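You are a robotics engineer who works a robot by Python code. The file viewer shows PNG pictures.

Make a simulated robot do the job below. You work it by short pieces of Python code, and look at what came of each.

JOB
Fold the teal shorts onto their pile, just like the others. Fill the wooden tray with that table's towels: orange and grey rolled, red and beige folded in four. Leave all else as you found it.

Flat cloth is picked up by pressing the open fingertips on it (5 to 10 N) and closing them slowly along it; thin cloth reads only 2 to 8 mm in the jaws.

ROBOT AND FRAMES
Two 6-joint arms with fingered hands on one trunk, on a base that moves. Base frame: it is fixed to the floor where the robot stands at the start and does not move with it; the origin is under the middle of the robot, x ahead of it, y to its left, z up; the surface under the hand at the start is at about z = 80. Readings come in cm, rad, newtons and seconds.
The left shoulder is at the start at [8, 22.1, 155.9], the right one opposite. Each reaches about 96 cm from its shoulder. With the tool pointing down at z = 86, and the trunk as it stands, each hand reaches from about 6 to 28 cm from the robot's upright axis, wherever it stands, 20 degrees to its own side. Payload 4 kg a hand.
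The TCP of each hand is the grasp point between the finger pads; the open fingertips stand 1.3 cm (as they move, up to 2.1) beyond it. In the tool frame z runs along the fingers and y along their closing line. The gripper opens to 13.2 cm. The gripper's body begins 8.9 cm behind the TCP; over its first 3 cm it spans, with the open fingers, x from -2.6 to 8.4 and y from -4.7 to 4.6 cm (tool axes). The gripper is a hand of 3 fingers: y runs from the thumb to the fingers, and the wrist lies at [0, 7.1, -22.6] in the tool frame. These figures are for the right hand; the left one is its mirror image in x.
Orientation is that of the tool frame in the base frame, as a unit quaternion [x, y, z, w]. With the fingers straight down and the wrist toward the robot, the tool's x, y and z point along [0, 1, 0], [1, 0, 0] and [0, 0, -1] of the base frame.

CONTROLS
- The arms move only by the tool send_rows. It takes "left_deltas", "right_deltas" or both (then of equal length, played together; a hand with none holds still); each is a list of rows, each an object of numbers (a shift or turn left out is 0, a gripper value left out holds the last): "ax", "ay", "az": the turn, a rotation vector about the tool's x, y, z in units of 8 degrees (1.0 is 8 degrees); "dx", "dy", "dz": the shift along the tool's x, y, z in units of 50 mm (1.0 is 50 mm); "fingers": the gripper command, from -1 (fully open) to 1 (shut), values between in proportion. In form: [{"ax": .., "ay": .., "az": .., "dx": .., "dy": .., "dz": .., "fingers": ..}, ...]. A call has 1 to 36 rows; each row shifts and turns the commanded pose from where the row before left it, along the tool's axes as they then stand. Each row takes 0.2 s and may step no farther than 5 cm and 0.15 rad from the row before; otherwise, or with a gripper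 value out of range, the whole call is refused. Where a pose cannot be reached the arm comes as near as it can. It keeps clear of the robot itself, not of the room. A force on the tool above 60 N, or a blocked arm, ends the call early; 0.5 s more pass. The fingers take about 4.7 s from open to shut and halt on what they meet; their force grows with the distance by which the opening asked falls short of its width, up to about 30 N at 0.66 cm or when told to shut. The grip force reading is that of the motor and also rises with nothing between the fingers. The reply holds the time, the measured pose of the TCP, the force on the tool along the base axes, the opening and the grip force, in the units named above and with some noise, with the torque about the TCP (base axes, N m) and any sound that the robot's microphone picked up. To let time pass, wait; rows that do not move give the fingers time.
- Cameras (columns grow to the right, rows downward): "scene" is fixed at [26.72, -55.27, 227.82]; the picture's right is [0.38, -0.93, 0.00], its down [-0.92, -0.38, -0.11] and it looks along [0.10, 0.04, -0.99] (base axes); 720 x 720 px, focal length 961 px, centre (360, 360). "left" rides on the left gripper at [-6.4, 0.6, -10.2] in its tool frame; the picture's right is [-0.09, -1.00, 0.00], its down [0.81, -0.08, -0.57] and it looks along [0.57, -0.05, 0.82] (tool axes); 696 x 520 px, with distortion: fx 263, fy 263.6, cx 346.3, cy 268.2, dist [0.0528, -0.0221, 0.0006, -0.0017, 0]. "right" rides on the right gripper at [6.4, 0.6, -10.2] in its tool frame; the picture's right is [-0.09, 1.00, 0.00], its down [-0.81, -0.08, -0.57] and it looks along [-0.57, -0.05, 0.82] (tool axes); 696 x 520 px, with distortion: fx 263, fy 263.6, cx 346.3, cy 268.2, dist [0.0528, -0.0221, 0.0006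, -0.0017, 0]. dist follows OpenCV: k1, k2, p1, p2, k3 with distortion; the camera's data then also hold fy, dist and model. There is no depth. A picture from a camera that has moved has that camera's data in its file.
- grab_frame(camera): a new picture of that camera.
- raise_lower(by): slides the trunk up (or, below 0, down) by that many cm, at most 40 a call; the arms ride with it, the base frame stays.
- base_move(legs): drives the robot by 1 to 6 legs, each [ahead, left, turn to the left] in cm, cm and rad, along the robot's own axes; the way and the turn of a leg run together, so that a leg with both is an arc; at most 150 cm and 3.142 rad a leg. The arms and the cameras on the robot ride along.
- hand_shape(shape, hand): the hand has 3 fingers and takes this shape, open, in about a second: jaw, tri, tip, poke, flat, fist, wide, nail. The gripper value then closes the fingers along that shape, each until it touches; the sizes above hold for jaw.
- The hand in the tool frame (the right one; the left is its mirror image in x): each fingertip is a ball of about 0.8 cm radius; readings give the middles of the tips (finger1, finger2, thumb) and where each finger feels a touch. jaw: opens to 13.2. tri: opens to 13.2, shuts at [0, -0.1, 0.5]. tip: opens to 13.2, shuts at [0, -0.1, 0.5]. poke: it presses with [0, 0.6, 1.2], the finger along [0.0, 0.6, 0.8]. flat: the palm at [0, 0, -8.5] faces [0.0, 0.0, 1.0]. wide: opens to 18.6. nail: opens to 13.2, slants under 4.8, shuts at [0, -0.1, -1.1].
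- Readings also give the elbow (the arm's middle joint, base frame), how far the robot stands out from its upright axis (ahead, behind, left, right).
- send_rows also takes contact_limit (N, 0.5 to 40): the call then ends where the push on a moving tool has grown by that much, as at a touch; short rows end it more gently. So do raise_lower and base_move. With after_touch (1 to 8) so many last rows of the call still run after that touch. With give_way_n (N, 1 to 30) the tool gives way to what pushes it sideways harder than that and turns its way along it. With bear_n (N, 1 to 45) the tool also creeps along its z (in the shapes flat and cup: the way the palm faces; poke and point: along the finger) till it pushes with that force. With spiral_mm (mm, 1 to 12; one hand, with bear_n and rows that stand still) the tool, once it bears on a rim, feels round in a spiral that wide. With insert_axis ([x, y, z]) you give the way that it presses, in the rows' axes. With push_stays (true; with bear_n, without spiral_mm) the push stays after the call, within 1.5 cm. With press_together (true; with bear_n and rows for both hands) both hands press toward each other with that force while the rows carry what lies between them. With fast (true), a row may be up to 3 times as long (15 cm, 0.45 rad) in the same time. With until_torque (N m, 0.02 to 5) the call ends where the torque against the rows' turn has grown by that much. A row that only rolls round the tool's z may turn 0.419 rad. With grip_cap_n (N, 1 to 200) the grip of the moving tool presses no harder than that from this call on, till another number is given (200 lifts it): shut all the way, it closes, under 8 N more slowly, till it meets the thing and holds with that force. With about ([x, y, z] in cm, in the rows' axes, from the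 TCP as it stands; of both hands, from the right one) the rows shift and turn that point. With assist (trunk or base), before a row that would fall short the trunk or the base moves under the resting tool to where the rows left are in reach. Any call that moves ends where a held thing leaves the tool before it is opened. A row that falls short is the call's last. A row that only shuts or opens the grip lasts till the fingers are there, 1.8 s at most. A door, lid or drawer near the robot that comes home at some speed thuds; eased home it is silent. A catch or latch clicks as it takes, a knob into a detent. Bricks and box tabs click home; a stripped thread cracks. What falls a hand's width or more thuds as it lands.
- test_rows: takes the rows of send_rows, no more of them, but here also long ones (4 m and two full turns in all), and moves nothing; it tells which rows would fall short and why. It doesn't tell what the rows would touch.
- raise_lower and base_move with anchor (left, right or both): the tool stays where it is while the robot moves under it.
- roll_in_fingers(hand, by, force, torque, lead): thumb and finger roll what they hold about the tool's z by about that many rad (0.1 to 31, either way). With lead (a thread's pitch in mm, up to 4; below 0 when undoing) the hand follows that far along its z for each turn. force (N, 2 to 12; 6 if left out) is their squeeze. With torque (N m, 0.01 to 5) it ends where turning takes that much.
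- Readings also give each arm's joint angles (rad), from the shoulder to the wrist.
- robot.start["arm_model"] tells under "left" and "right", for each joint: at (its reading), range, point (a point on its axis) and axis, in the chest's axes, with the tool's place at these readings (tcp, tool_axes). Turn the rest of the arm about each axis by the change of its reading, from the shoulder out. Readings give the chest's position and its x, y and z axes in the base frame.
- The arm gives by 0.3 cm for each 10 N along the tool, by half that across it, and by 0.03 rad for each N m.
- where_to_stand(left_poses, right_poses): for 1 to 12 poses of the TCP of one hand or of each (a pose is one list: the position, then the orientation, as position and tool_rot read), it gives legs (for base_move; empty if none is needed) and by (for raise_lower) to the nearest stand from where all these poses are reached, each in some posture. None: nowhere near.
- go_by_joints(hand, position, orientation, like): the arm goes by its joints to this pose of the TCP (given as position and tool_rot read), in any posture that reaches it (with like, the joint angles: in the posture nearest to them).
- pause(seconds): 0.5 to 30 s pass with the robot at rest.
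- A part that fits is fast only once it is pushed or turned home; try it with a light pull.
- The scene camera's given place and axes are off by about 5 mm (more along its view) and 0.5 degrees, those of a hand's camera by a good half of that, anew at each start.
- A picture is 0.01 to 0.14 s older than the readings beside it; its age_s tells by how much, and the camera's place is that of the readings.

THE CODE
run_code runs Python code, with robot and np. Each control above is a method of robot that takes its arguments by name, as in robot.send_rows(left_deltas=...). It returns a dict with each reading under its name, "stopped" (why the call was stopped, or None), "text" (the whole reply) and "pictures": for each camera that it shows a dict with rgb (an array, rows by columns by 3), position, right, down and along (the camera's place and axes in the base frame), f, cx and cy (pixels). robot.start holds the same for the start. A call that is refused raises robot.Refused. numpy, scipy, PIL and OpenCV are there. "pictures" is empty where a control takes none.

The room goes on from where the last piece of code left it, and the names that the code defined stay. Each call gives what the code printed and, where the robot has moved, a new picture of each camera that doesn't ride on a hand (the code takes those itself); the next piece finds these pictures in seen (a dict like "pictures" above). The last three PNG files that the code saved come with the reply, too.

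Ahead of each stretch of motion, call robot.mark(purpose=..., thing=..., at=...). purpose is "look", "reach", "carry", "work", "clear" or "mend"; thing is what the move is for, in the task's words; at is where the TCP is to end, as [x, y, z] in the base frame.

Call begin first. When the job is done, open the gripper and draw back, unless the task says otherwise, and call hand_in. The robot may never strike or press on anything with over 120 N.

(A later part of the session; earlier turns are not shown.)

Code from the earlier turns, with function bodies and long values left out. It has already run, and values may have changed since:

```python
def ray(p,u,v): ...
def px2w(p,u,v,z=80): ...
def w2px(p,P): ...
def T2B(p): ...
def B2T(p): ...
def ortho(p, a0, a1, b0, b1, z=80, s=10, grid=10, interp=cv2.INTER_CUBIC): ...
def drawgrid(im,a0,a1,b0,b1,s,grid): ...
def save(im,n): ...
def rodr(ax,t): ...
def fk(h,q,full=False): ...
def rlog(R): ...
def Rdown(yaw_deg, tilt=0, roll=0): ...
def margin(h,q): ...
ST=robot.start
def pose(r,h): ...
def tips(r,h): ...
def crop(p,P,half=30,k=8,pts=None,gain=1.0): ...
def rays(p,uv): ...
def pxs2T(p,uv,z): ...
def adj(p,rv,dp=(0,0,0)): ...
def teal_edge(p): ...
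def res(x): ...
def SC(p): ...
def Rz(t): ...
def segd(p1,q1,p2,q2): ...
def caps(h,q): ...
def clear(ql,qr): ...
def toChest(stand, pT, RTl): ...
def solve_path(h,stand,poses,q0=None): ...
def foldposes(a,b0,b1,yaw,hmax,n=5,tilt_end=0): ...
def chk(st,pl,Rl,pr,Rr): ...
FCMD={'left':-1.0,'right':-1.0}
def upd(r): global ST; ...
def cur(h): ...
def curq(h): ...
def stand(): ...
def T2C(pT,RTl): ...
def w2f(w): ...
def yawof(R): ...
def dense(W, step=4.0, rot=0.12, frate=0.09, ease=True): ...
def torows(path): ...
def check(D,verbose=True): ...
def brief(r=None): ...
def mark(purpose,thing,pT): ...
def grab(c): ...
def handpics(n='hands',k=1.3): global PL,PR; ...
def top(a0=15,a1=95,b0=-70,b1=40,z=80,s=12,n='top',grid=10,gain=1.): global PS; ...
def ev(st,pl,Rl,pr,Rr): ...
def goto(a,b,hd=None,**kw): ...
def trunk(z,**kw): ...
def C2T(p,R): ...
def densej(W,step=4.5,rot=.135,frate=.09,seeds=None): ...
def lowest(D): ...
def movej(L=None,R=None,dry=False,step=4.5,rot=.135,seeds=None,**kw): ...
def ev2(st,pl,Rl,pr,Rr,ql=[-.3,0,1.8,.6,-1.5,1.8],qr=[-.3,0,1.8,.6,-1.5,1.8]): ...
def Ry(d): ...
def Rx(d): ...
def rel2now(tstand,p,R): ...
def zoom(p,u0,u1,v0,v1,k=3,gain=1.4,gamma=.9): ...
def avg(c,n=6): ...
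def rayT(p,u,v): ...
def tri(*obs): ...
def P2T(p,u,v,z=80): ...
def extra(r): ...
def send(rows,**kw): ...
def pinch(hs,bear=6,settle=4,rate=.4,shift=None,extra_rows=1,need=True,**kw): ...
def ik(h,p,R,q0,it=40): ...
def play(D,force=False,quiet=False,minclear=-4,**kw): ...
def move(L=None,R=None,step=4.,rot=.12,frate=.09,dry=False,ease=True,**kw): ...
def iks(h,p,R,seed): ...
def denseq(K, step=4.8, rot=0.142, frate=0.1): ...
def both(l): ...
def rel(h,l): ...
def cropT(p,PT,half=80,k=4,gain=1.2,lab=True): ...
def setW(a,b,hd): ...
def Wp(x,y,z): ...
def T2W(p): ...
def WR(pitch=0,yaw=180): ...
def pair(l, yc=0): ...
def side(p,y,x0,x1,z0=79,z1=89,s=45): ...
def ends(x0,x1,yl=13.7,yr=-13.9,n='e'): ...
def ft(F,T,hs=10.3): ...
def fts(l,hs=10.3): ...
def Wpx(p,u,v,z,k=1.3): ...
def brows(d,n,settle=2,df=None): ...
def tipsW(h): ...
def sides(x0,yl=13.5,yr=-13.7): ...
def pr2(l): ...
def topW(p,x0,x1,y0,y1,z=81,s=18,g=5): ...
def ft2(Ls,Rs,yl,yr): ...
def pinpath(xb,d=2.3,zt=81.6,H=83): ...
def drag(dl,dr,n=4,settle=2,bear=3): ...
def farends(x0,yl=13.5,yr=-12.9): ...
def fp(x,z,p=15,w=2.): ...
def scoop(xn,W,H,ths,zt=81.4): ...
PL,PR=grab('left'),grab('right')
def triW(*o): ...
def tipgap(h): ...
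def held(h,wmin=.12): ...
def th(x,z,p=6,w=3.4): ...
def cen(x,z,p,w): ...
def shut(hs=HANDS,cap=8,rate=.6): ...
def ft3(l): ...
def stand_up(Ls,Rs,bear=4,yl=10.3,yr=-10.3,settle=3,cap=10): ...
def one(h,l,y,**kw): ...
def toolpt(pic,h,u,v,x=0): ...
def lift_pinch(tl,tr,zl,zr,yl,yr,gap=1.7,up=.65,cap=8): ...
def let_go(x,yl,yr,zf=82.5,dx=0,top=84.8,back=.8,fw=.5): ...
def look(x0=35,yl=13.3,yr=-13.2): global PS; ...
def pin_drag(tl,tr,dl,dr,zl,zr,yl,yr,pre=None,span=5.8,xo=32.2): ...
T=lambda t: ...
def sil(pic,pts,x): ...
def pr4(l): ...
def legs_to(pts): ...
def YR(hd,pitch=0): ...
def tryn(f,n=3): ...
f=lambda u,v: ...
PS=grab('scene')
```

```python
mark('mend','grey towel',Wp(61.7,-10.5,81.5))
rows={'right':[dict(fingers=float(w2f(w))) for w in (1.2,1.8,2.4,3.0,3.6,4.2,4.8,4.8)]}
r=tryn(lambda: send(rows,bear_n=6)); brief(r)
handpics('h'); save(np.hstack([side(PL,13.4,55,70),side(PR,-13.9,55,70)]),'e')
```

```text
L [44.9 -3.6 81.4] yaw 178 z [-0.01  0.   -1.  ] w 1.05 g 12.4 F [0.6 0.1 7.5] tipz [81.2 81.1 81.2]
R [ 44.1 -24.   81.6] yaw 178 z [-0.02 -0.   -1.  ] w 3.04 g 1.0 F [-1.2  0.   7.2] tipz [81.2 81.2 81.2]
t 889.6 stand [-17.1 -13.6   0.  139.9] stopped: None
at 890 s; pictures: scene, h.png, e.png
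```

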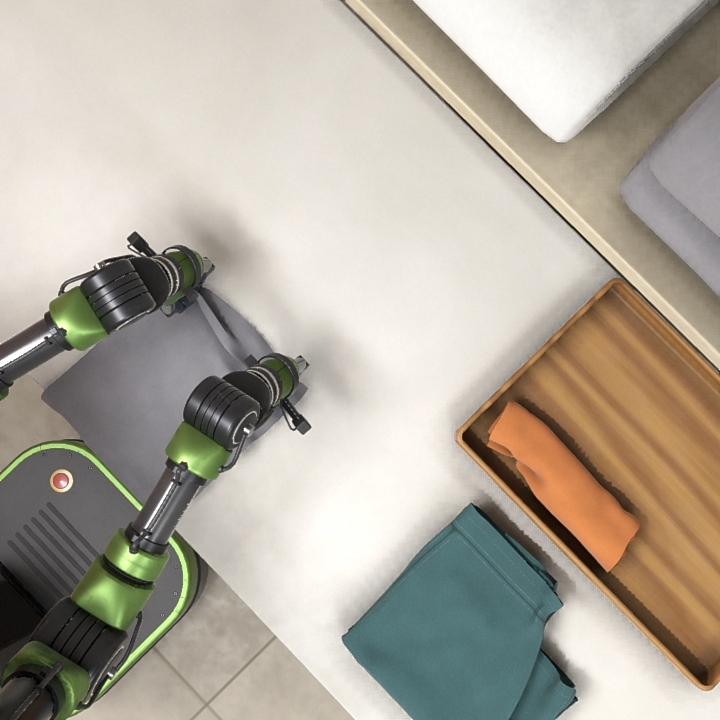

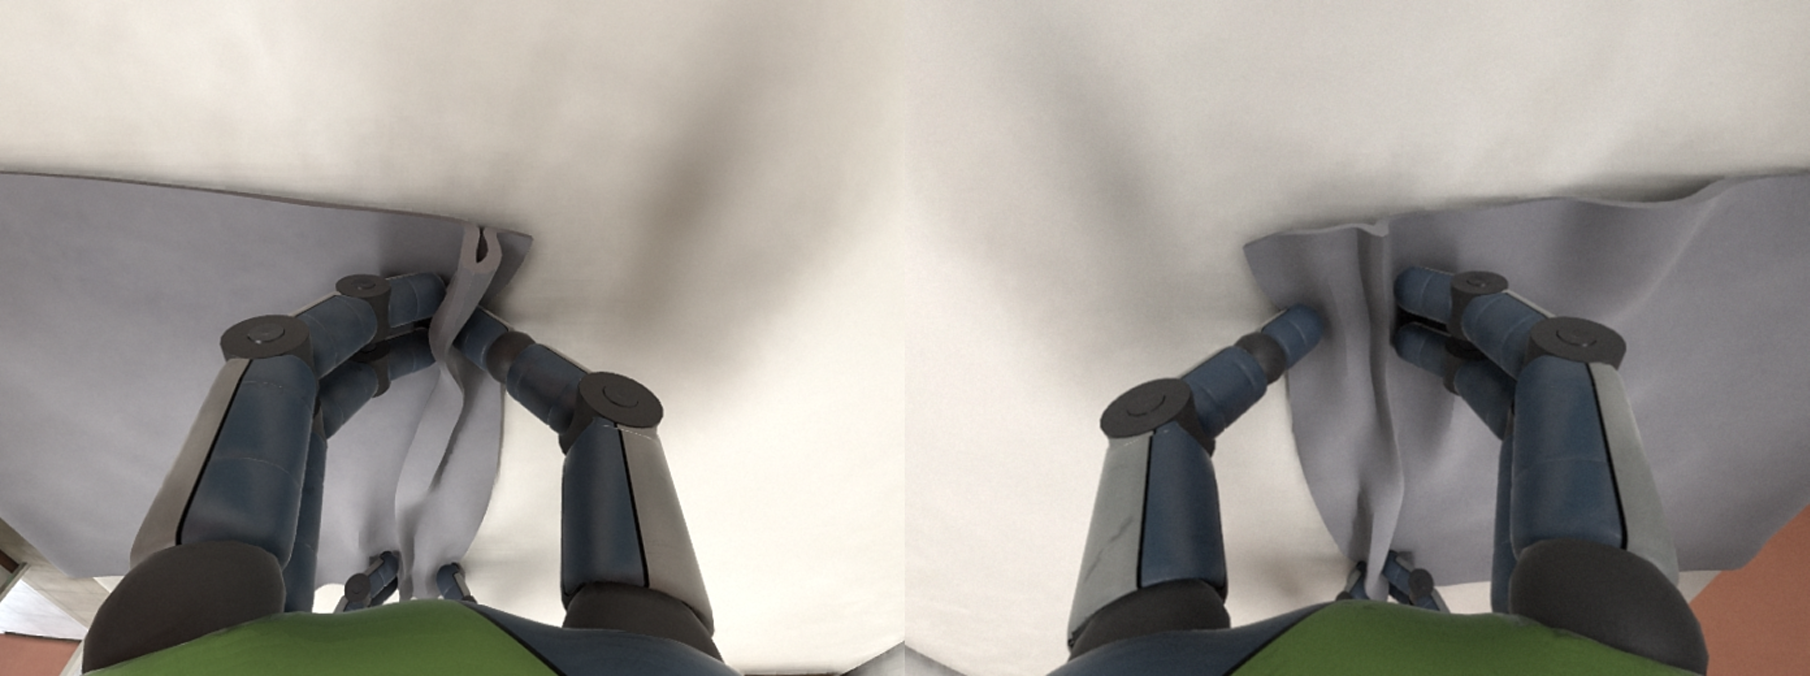

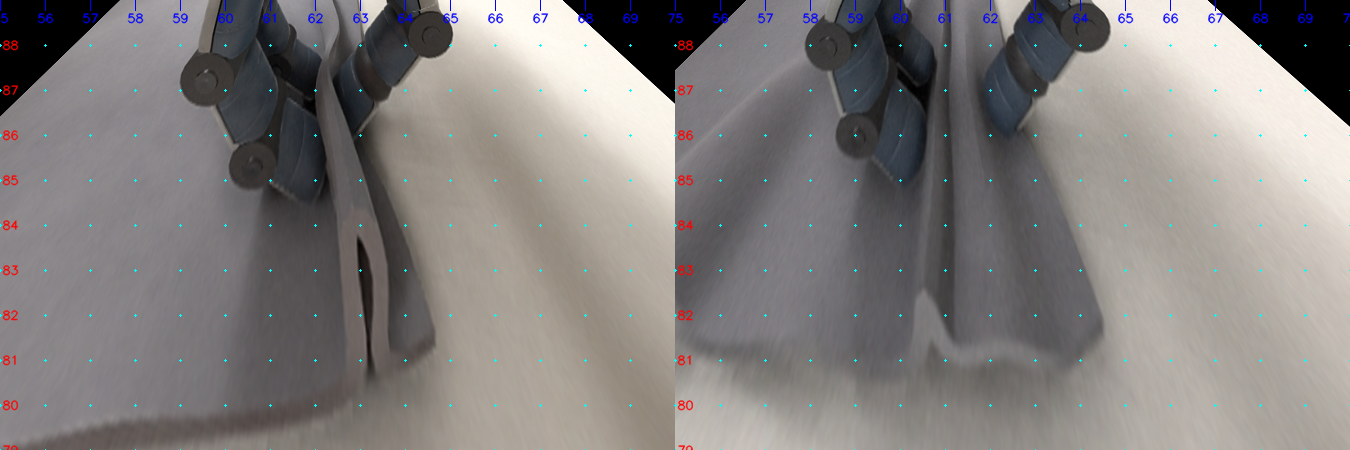

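```python
rows={'right':[dict(fingers=float(w2f(w))) for w in (5.2,5.6,5.6)]}
r=tryn(lambda: send(rows,bear_n=5)); brief(r)
handpics('h0'); e0=np.hstack([side(PL,13.4,55,70),side(PR,-13.9,55,70)])
FCMD['right']=w2f(ST['right_gripper_width'])
tryn(lambda: pinch(['right'],bear=6,settle=1,rate=.33,grip_cap_n=12,need=False)); print(tipgap('left'),tipgap('right'))
handpics('h'); save(np.vstack([e0,np.hstack([side(PL,13.4,55,70),side(PR,-13.9,55,70)])]),'e')
```

```text
L [44.9 -3.6 81.4] yaw 178 z [-0.02  0.   -1.  ] w 1.05 g 12.0 F [-0.1  0.4  8. ] tipz [81.1 81.1 81.2]
R [ 44.1 -24.   81.6] yaw 178 z [-0.02 -0.   -1.  ] w 4.02 g 3.2 F [-0.1  0.1  3.2] tipz [81.2 81.2 81.4]
t 891.5 stand [-17.1 -13.6   0.  139.9] stopped: None
L [44.9 -3.6 81.4] yaw 178 z [-0.01  0.   -1.  ] w 1.05 g 11.8 F [0.1 0.4 8. ] tipz [81.1 81.1 81.2]
R [ 44.  -24.   81.5] yaw 178 z [-0.02 -0.   -1.  ] w 1.17 g 12.6 F [-0.5 -0.3  5.6] tipz [81.2 81.1 81.3]
t 896.4 stand [-17.1 -13.6   0.  139.9] stopped: None
1.7149999999999999 2.175
at 896 s; pictures: scene, h0.png, h.png, e.png
```

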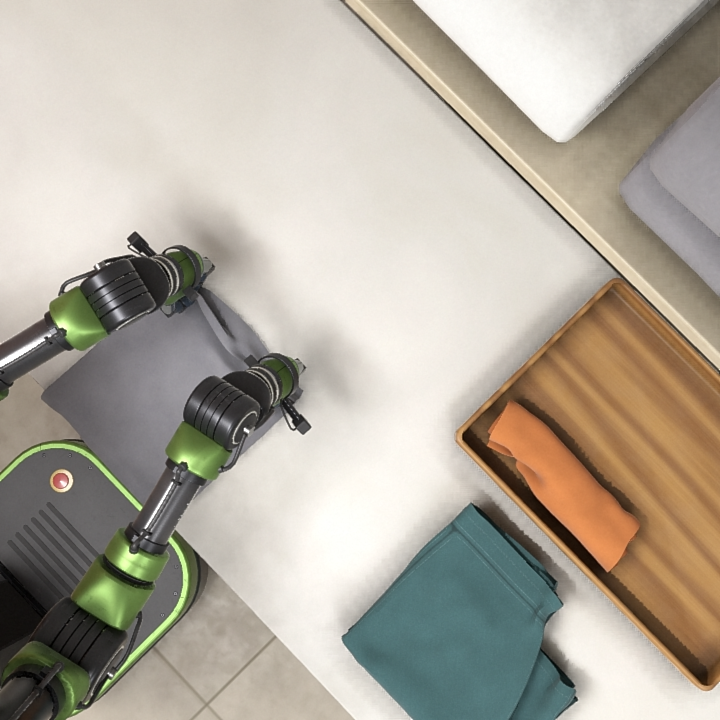

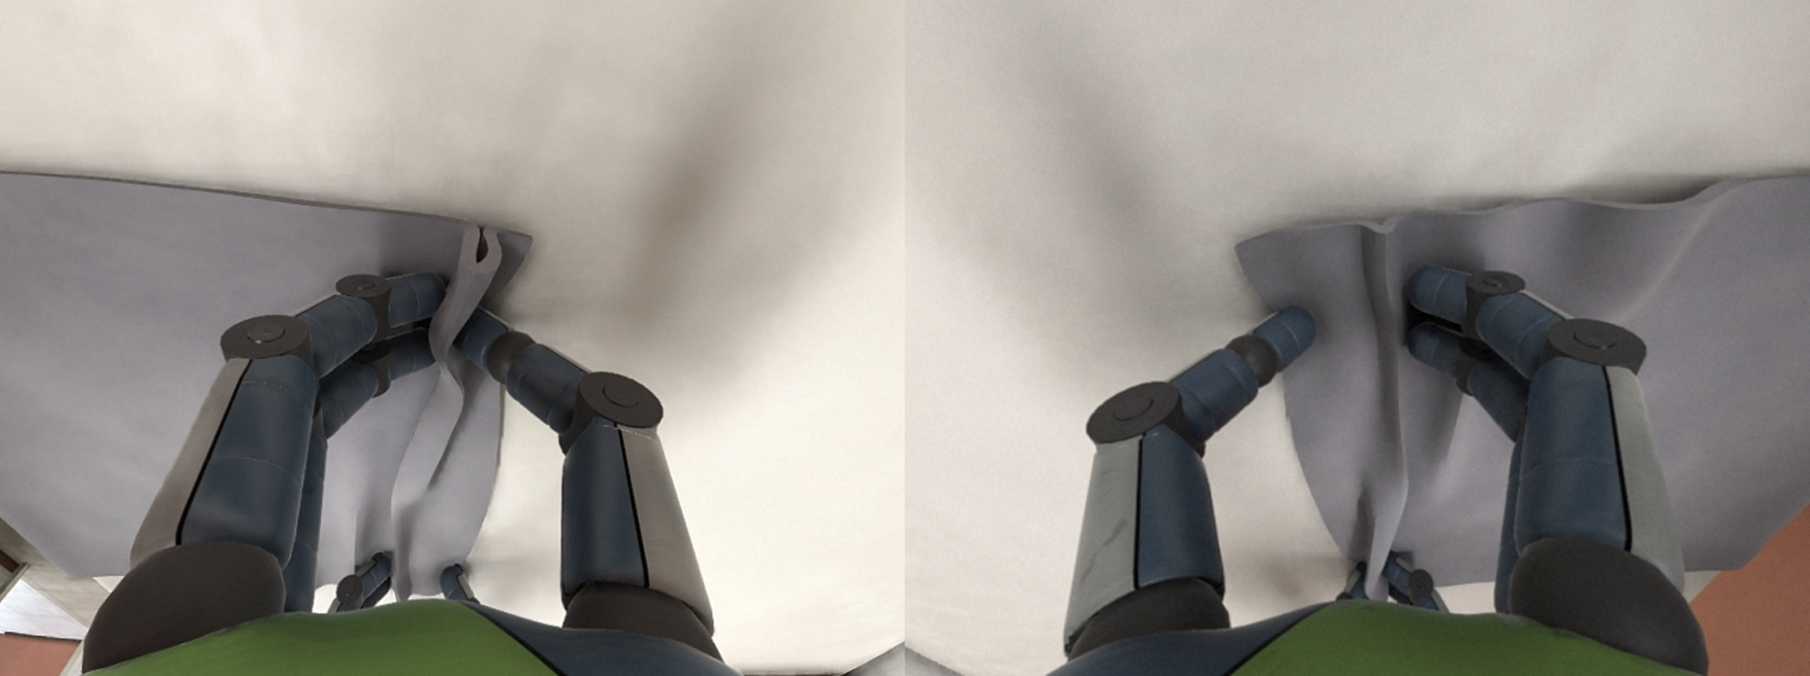

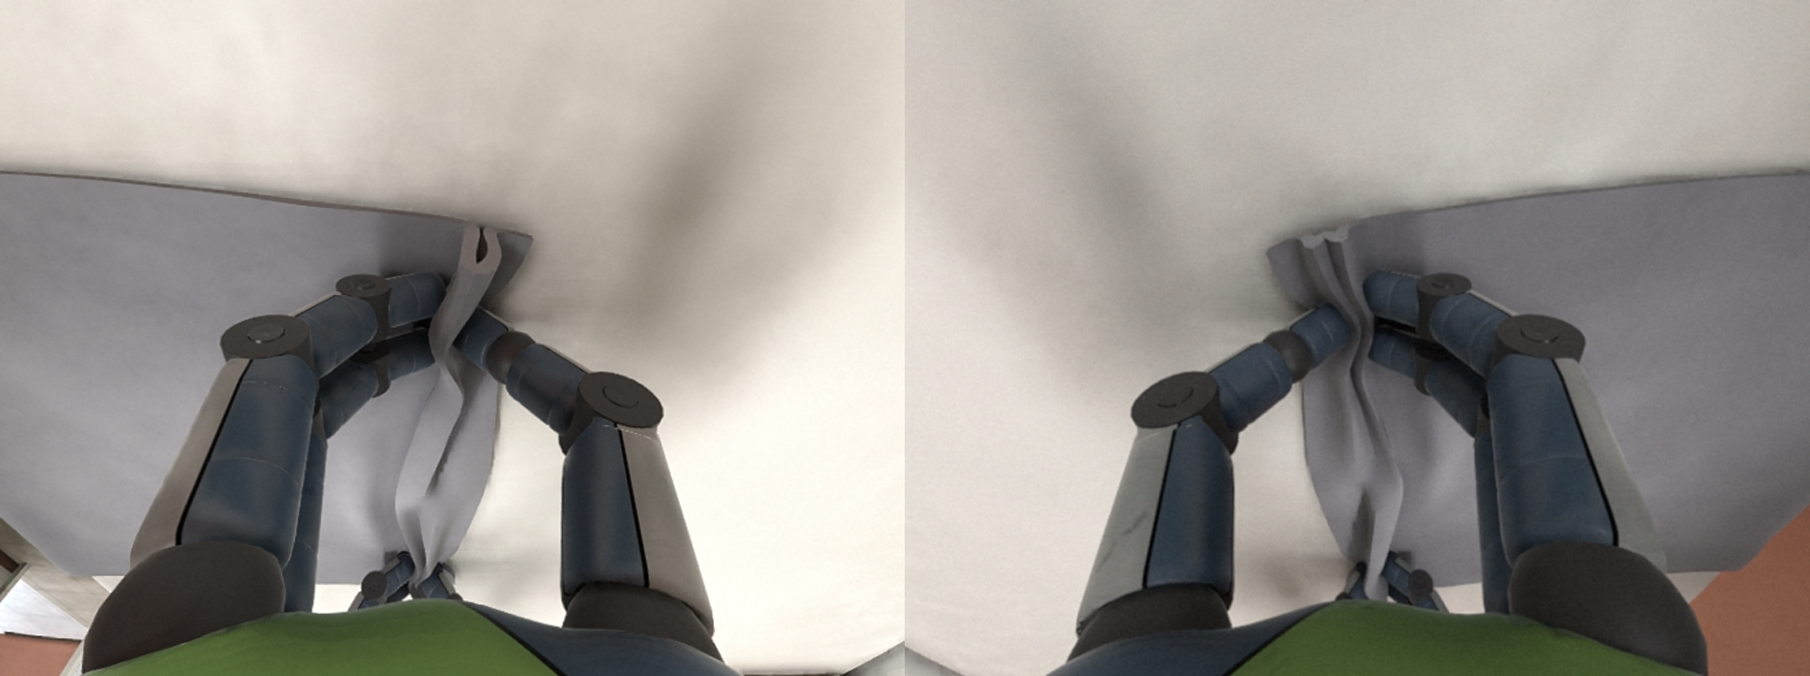

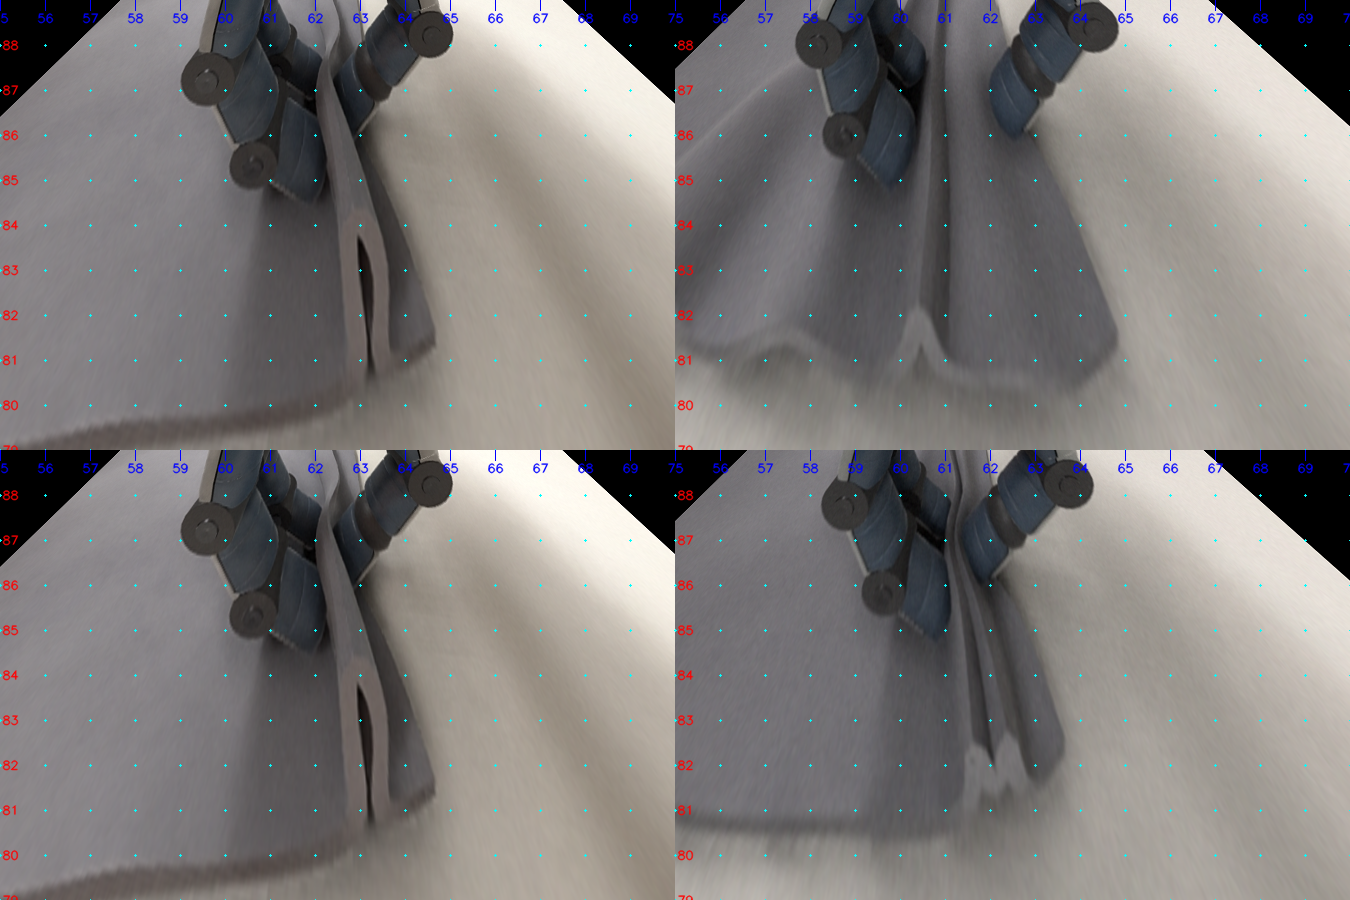

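```python
mark('mend','grey towel',Wp(61.7,-10.5,84))
move(L=[(Wp(62.55,10.0,82),),(Wp(62.3,10.0,85.5),)],R=[(Wp(61.7,-10.5,82.6),None,2.8),(Wp(61.7,-10.5,84),None,6.2)],step=1.5,quiet=True)
handpics('h'); PS=grab('scene'); save(np.hstack([topW(p,54,72,-17,17,81,16,2) for p in (PS,PL,PR)]),'t'); save(np.hstack([side(PL,13.4,55,70),side(PR,-13.9,55,70)]),'e')
```

```text
at 900 s; pictures: scene, h.png, t.png, e.png
```

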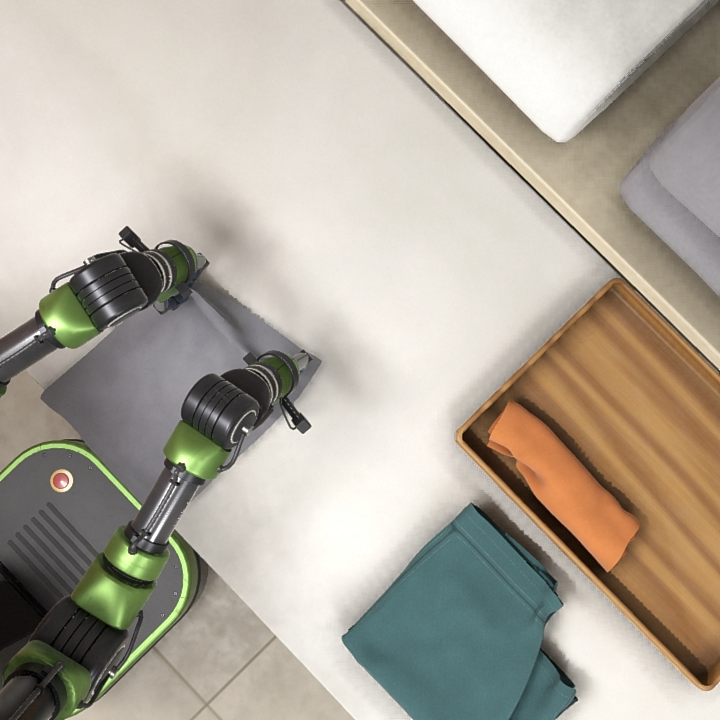

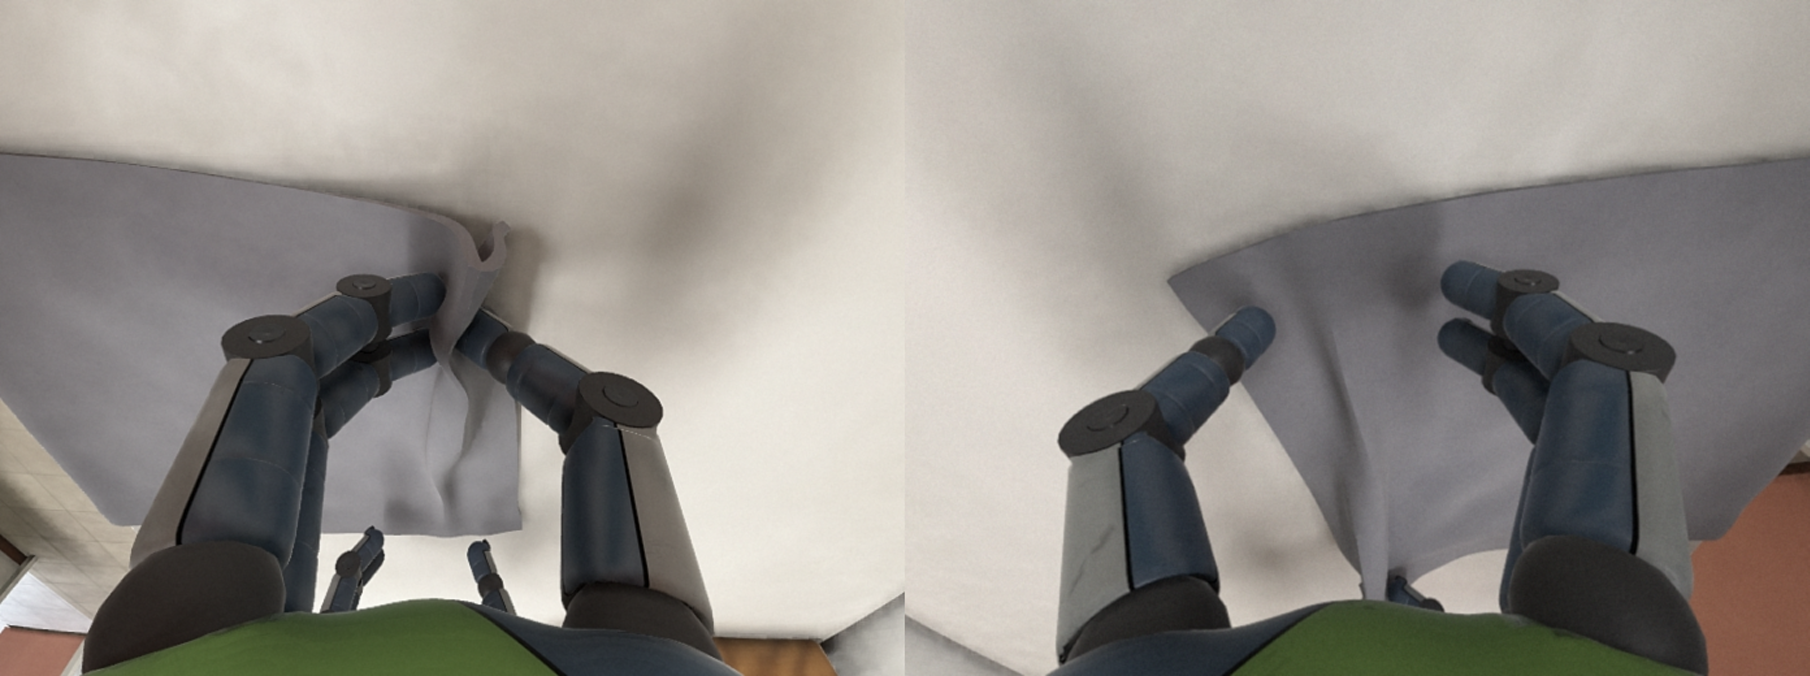

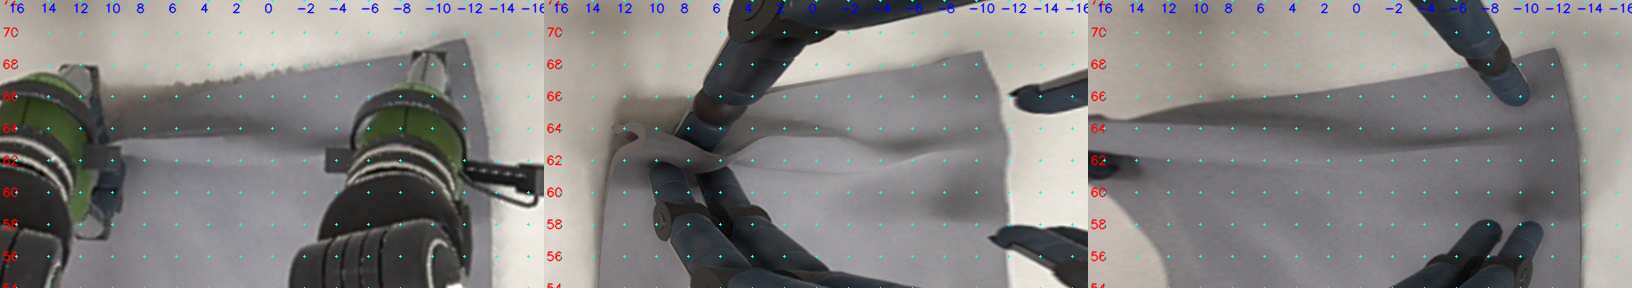

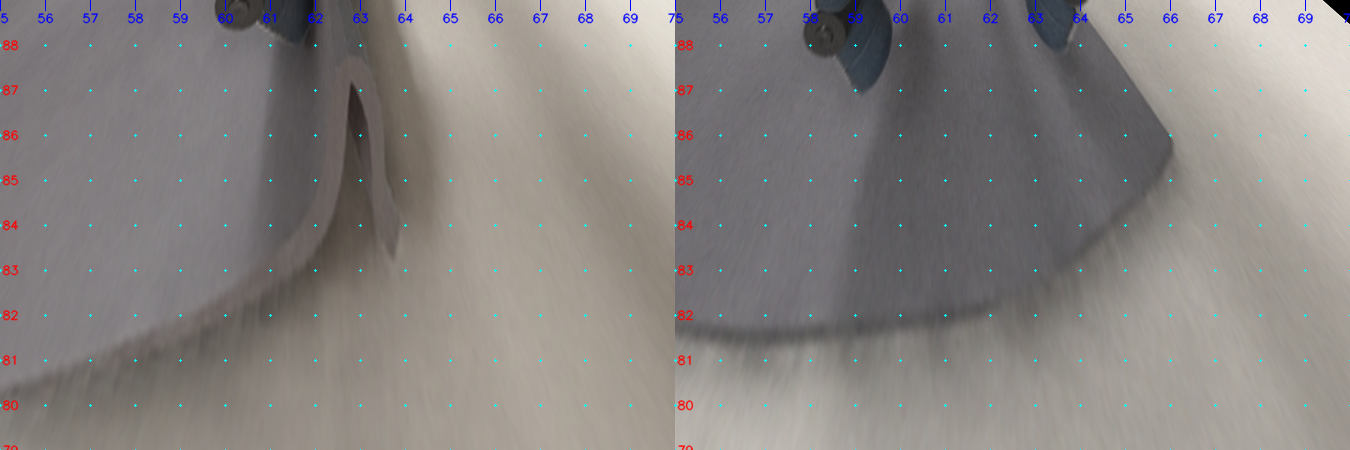

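```python
mark('mend','grey towel',Wp(63.9,-9.2,81.6))
move(R=[(Wp(63.9,-9.2,83.3),WR(-1,186)),(Wp(63.9,-9.2,81.9),)],step=1.6,quiet=True)
handpics('h0')
tryn(lambda: pinch(['right'],bear=6,settle=3,rate=.35,grip_cap_n=12,need=False)); print(tipgap('left'),tipgap('right'))
handpics('h'); save(np.hstack([side(PL,13.4,55,70),side(PR,-12.9,55,70)]),'e')
```

```text
L [44.6 -3.5 85.1] yaw 178 z [-0.02  0.   -1.  ] w 1.01 g 12.5 F [ 0.4 -0.5 -0.7] tipz [84.8 84.8 84.9]
R [ 46.3 -22.7  81.5] yaw -174 z [-0.02  0.   -1.  ] w 1.4 g 11.6 F [-0.6 -1.   7.2] tipz [81.1 81.1 81.3]
t 908.1 stand [-17.1 -13.6   0.  139.9] stopped: None
1.6949999999999998 2.2199999999999998
at 908 s; pictures: scene, h0.png, h.png, e.png
```

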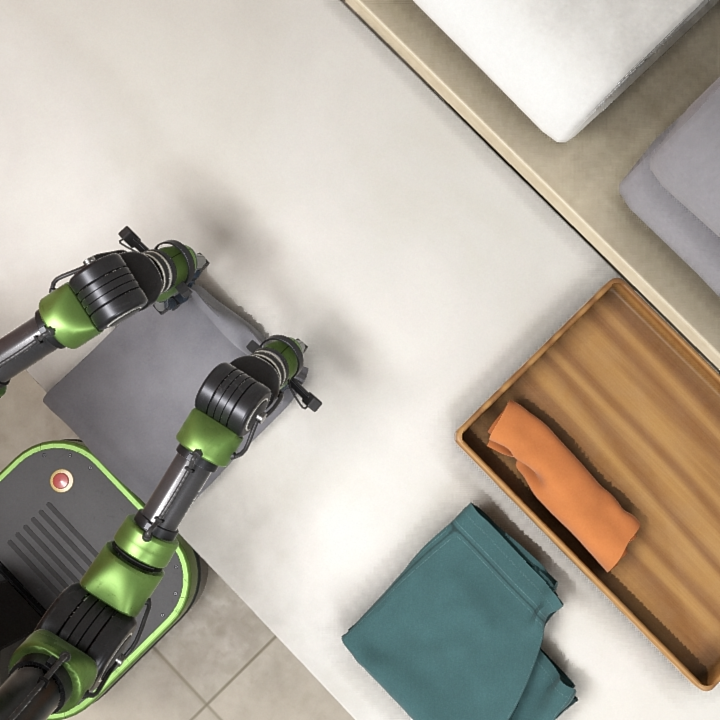

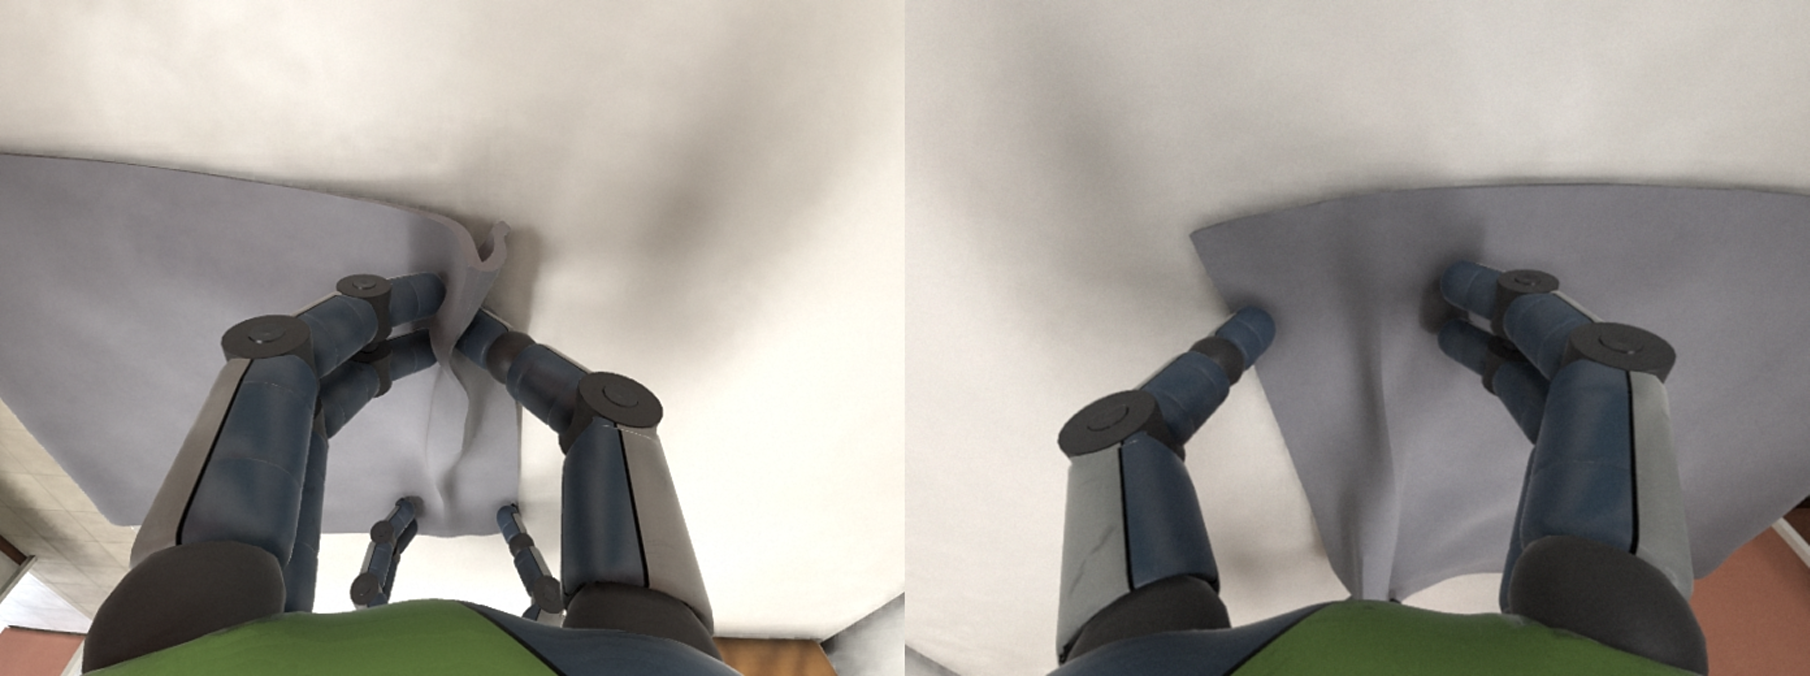

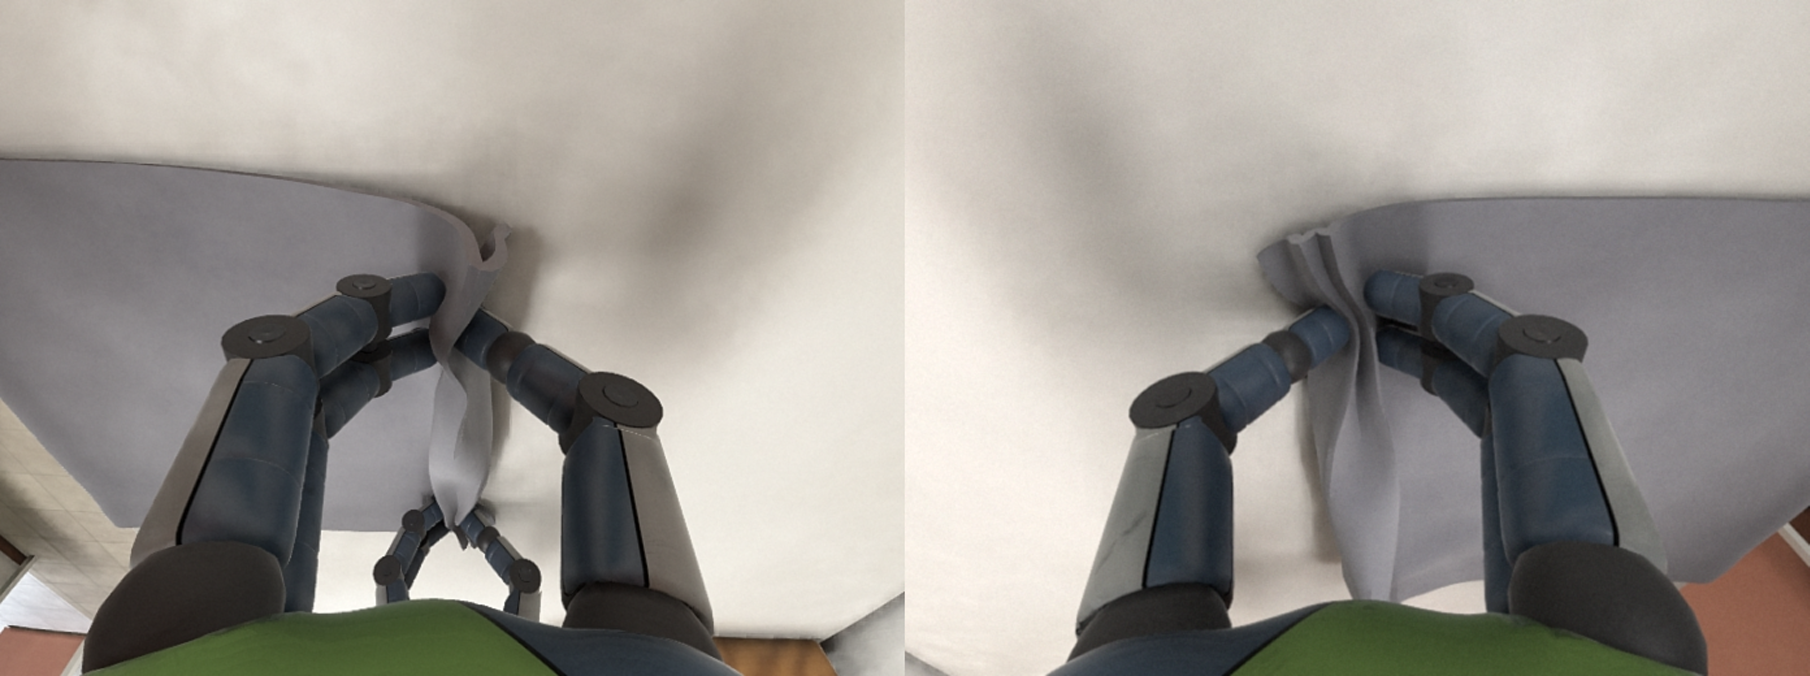

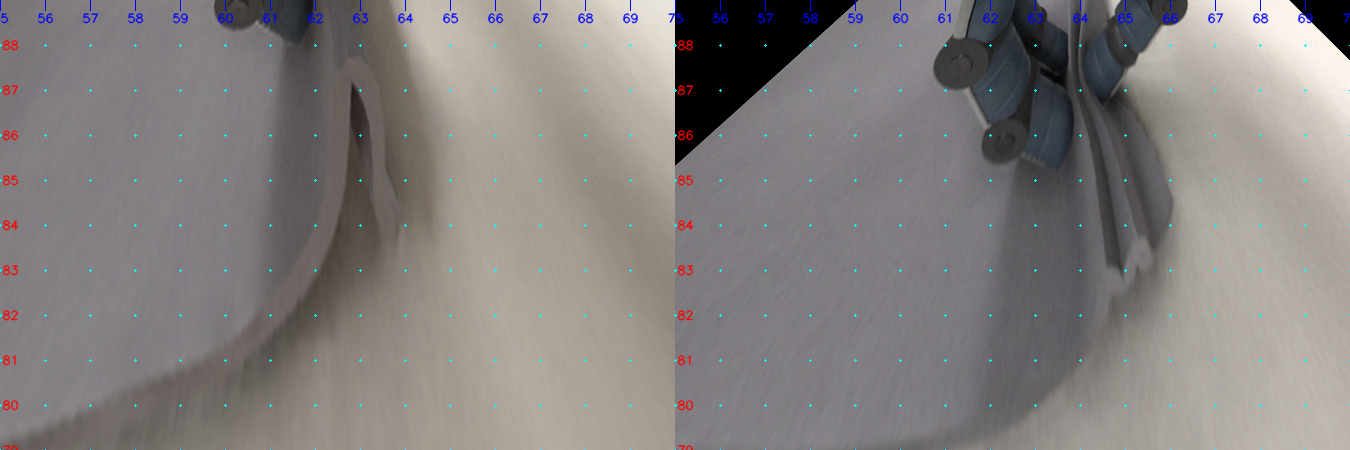

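```python
mark('mend','grey towel',Wp(63.9,-9.2,81.5))
rows={'right':[dict(fingers=float(w2f(w))) for w in (1.4,2.0,2.6,3.2,3.6,3.6)]}
r=tryn(lambda: send(rows,bear_n=4)); brief(r)
handpics('h'); save(np.hstack([zoom(PR,230,430,150,470,3,1.7),zoom(PL,280,480,150,470,3,1.7)]),'z')
```

```text
L [44.7 -3.5 85.1] yaw 178 z [-0.02  0.   -1.  ] w 1.01 g 11.6 F [ 0.4 -0.4 -0.6] tipz [84.8 84.8 84.9]
R [ 46.3 -22.6  81.6] yaw -174 z [-0.02  0.   -1.  ] w 2.54 g 3.2 F [-0.4  0.2  2. ] tipz [81.3 81.2 81.5]
t 910.4 stand [-17.1 -13.6   0.  139.9] stopped: None
at 910 s; pictures: scene, h.png, z.png
```

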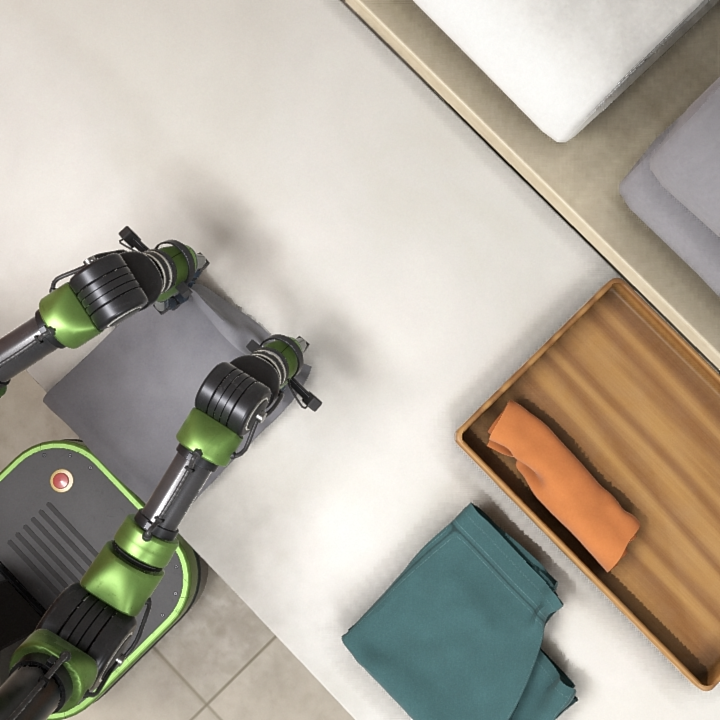

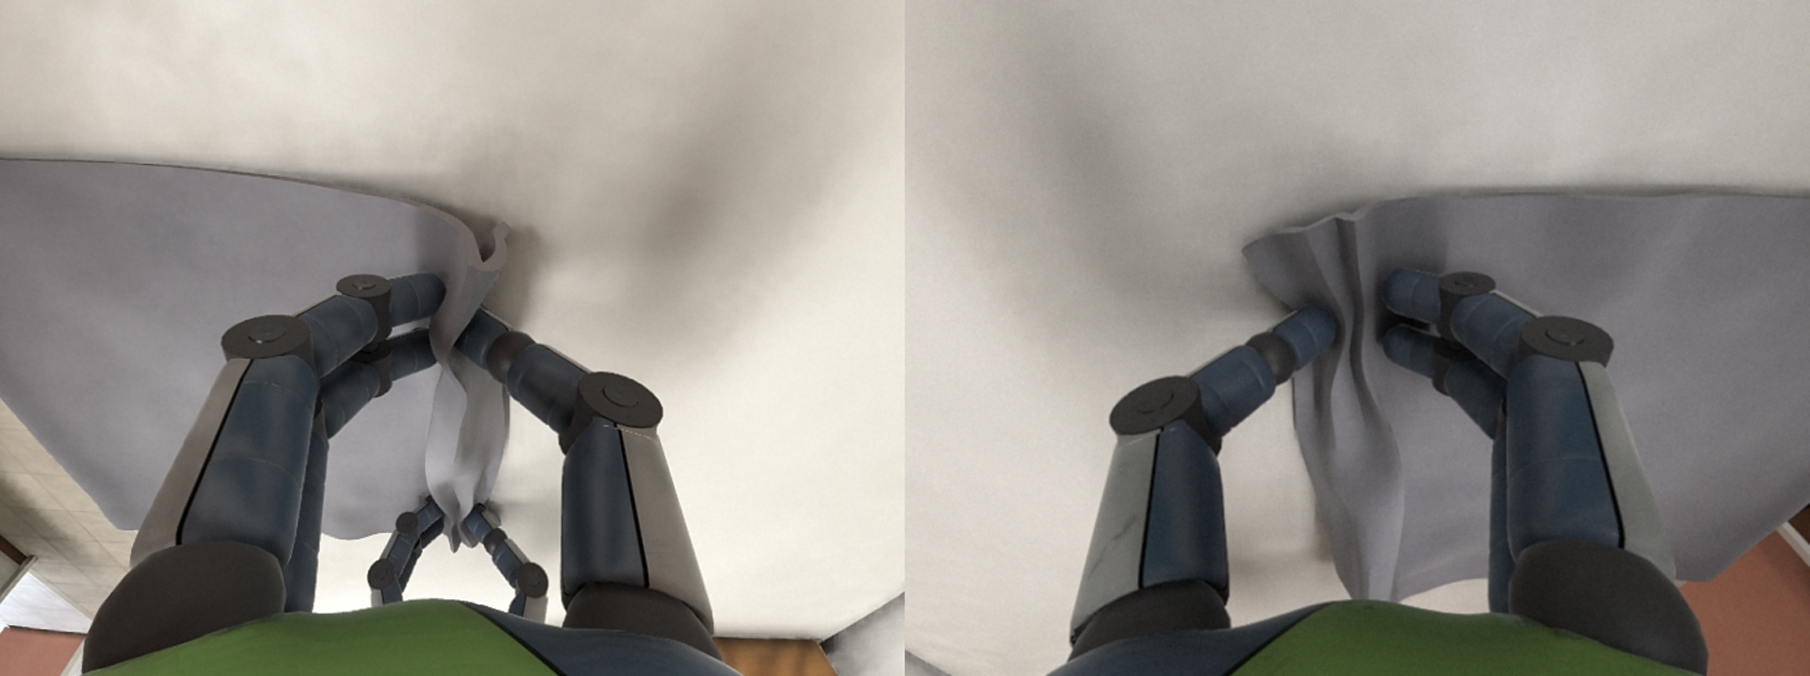

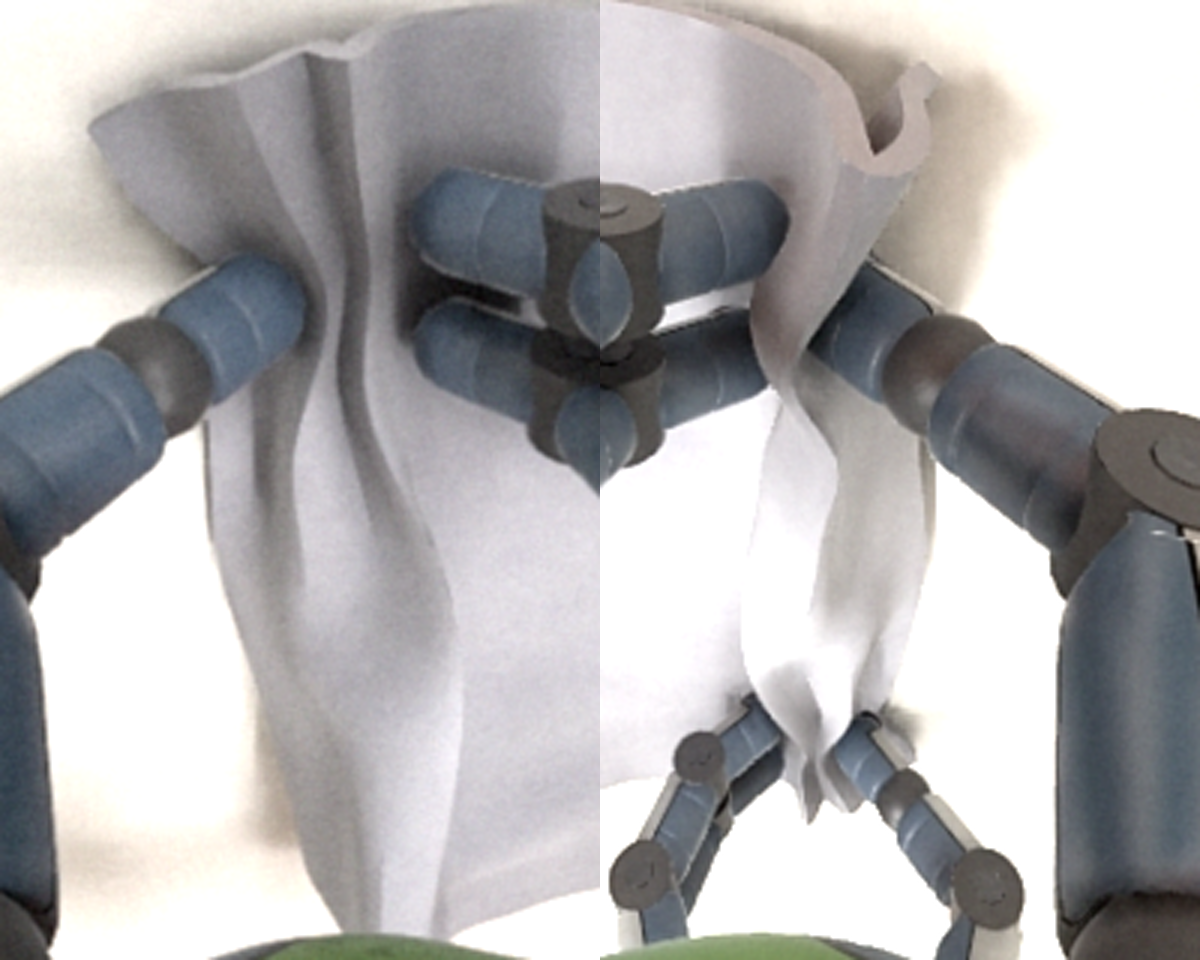

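```python
mark('mend','grey towel',Wp(64.3,-9.0,84))
move(R=[(Wp(63.9,-9.2,82.8),None,3.6),(Wp(64.3,-9.0,84),None,4.3)],step=1.5,quiet=True)
handpics('h'); PS=grab('scene'); save(np.hstack([topW(p,56,74,-17,3,80.4,28,1) for p in (PL,PR)]),'t')
```

```text
at 911 s; pictures: scene, h.png, t.png
```

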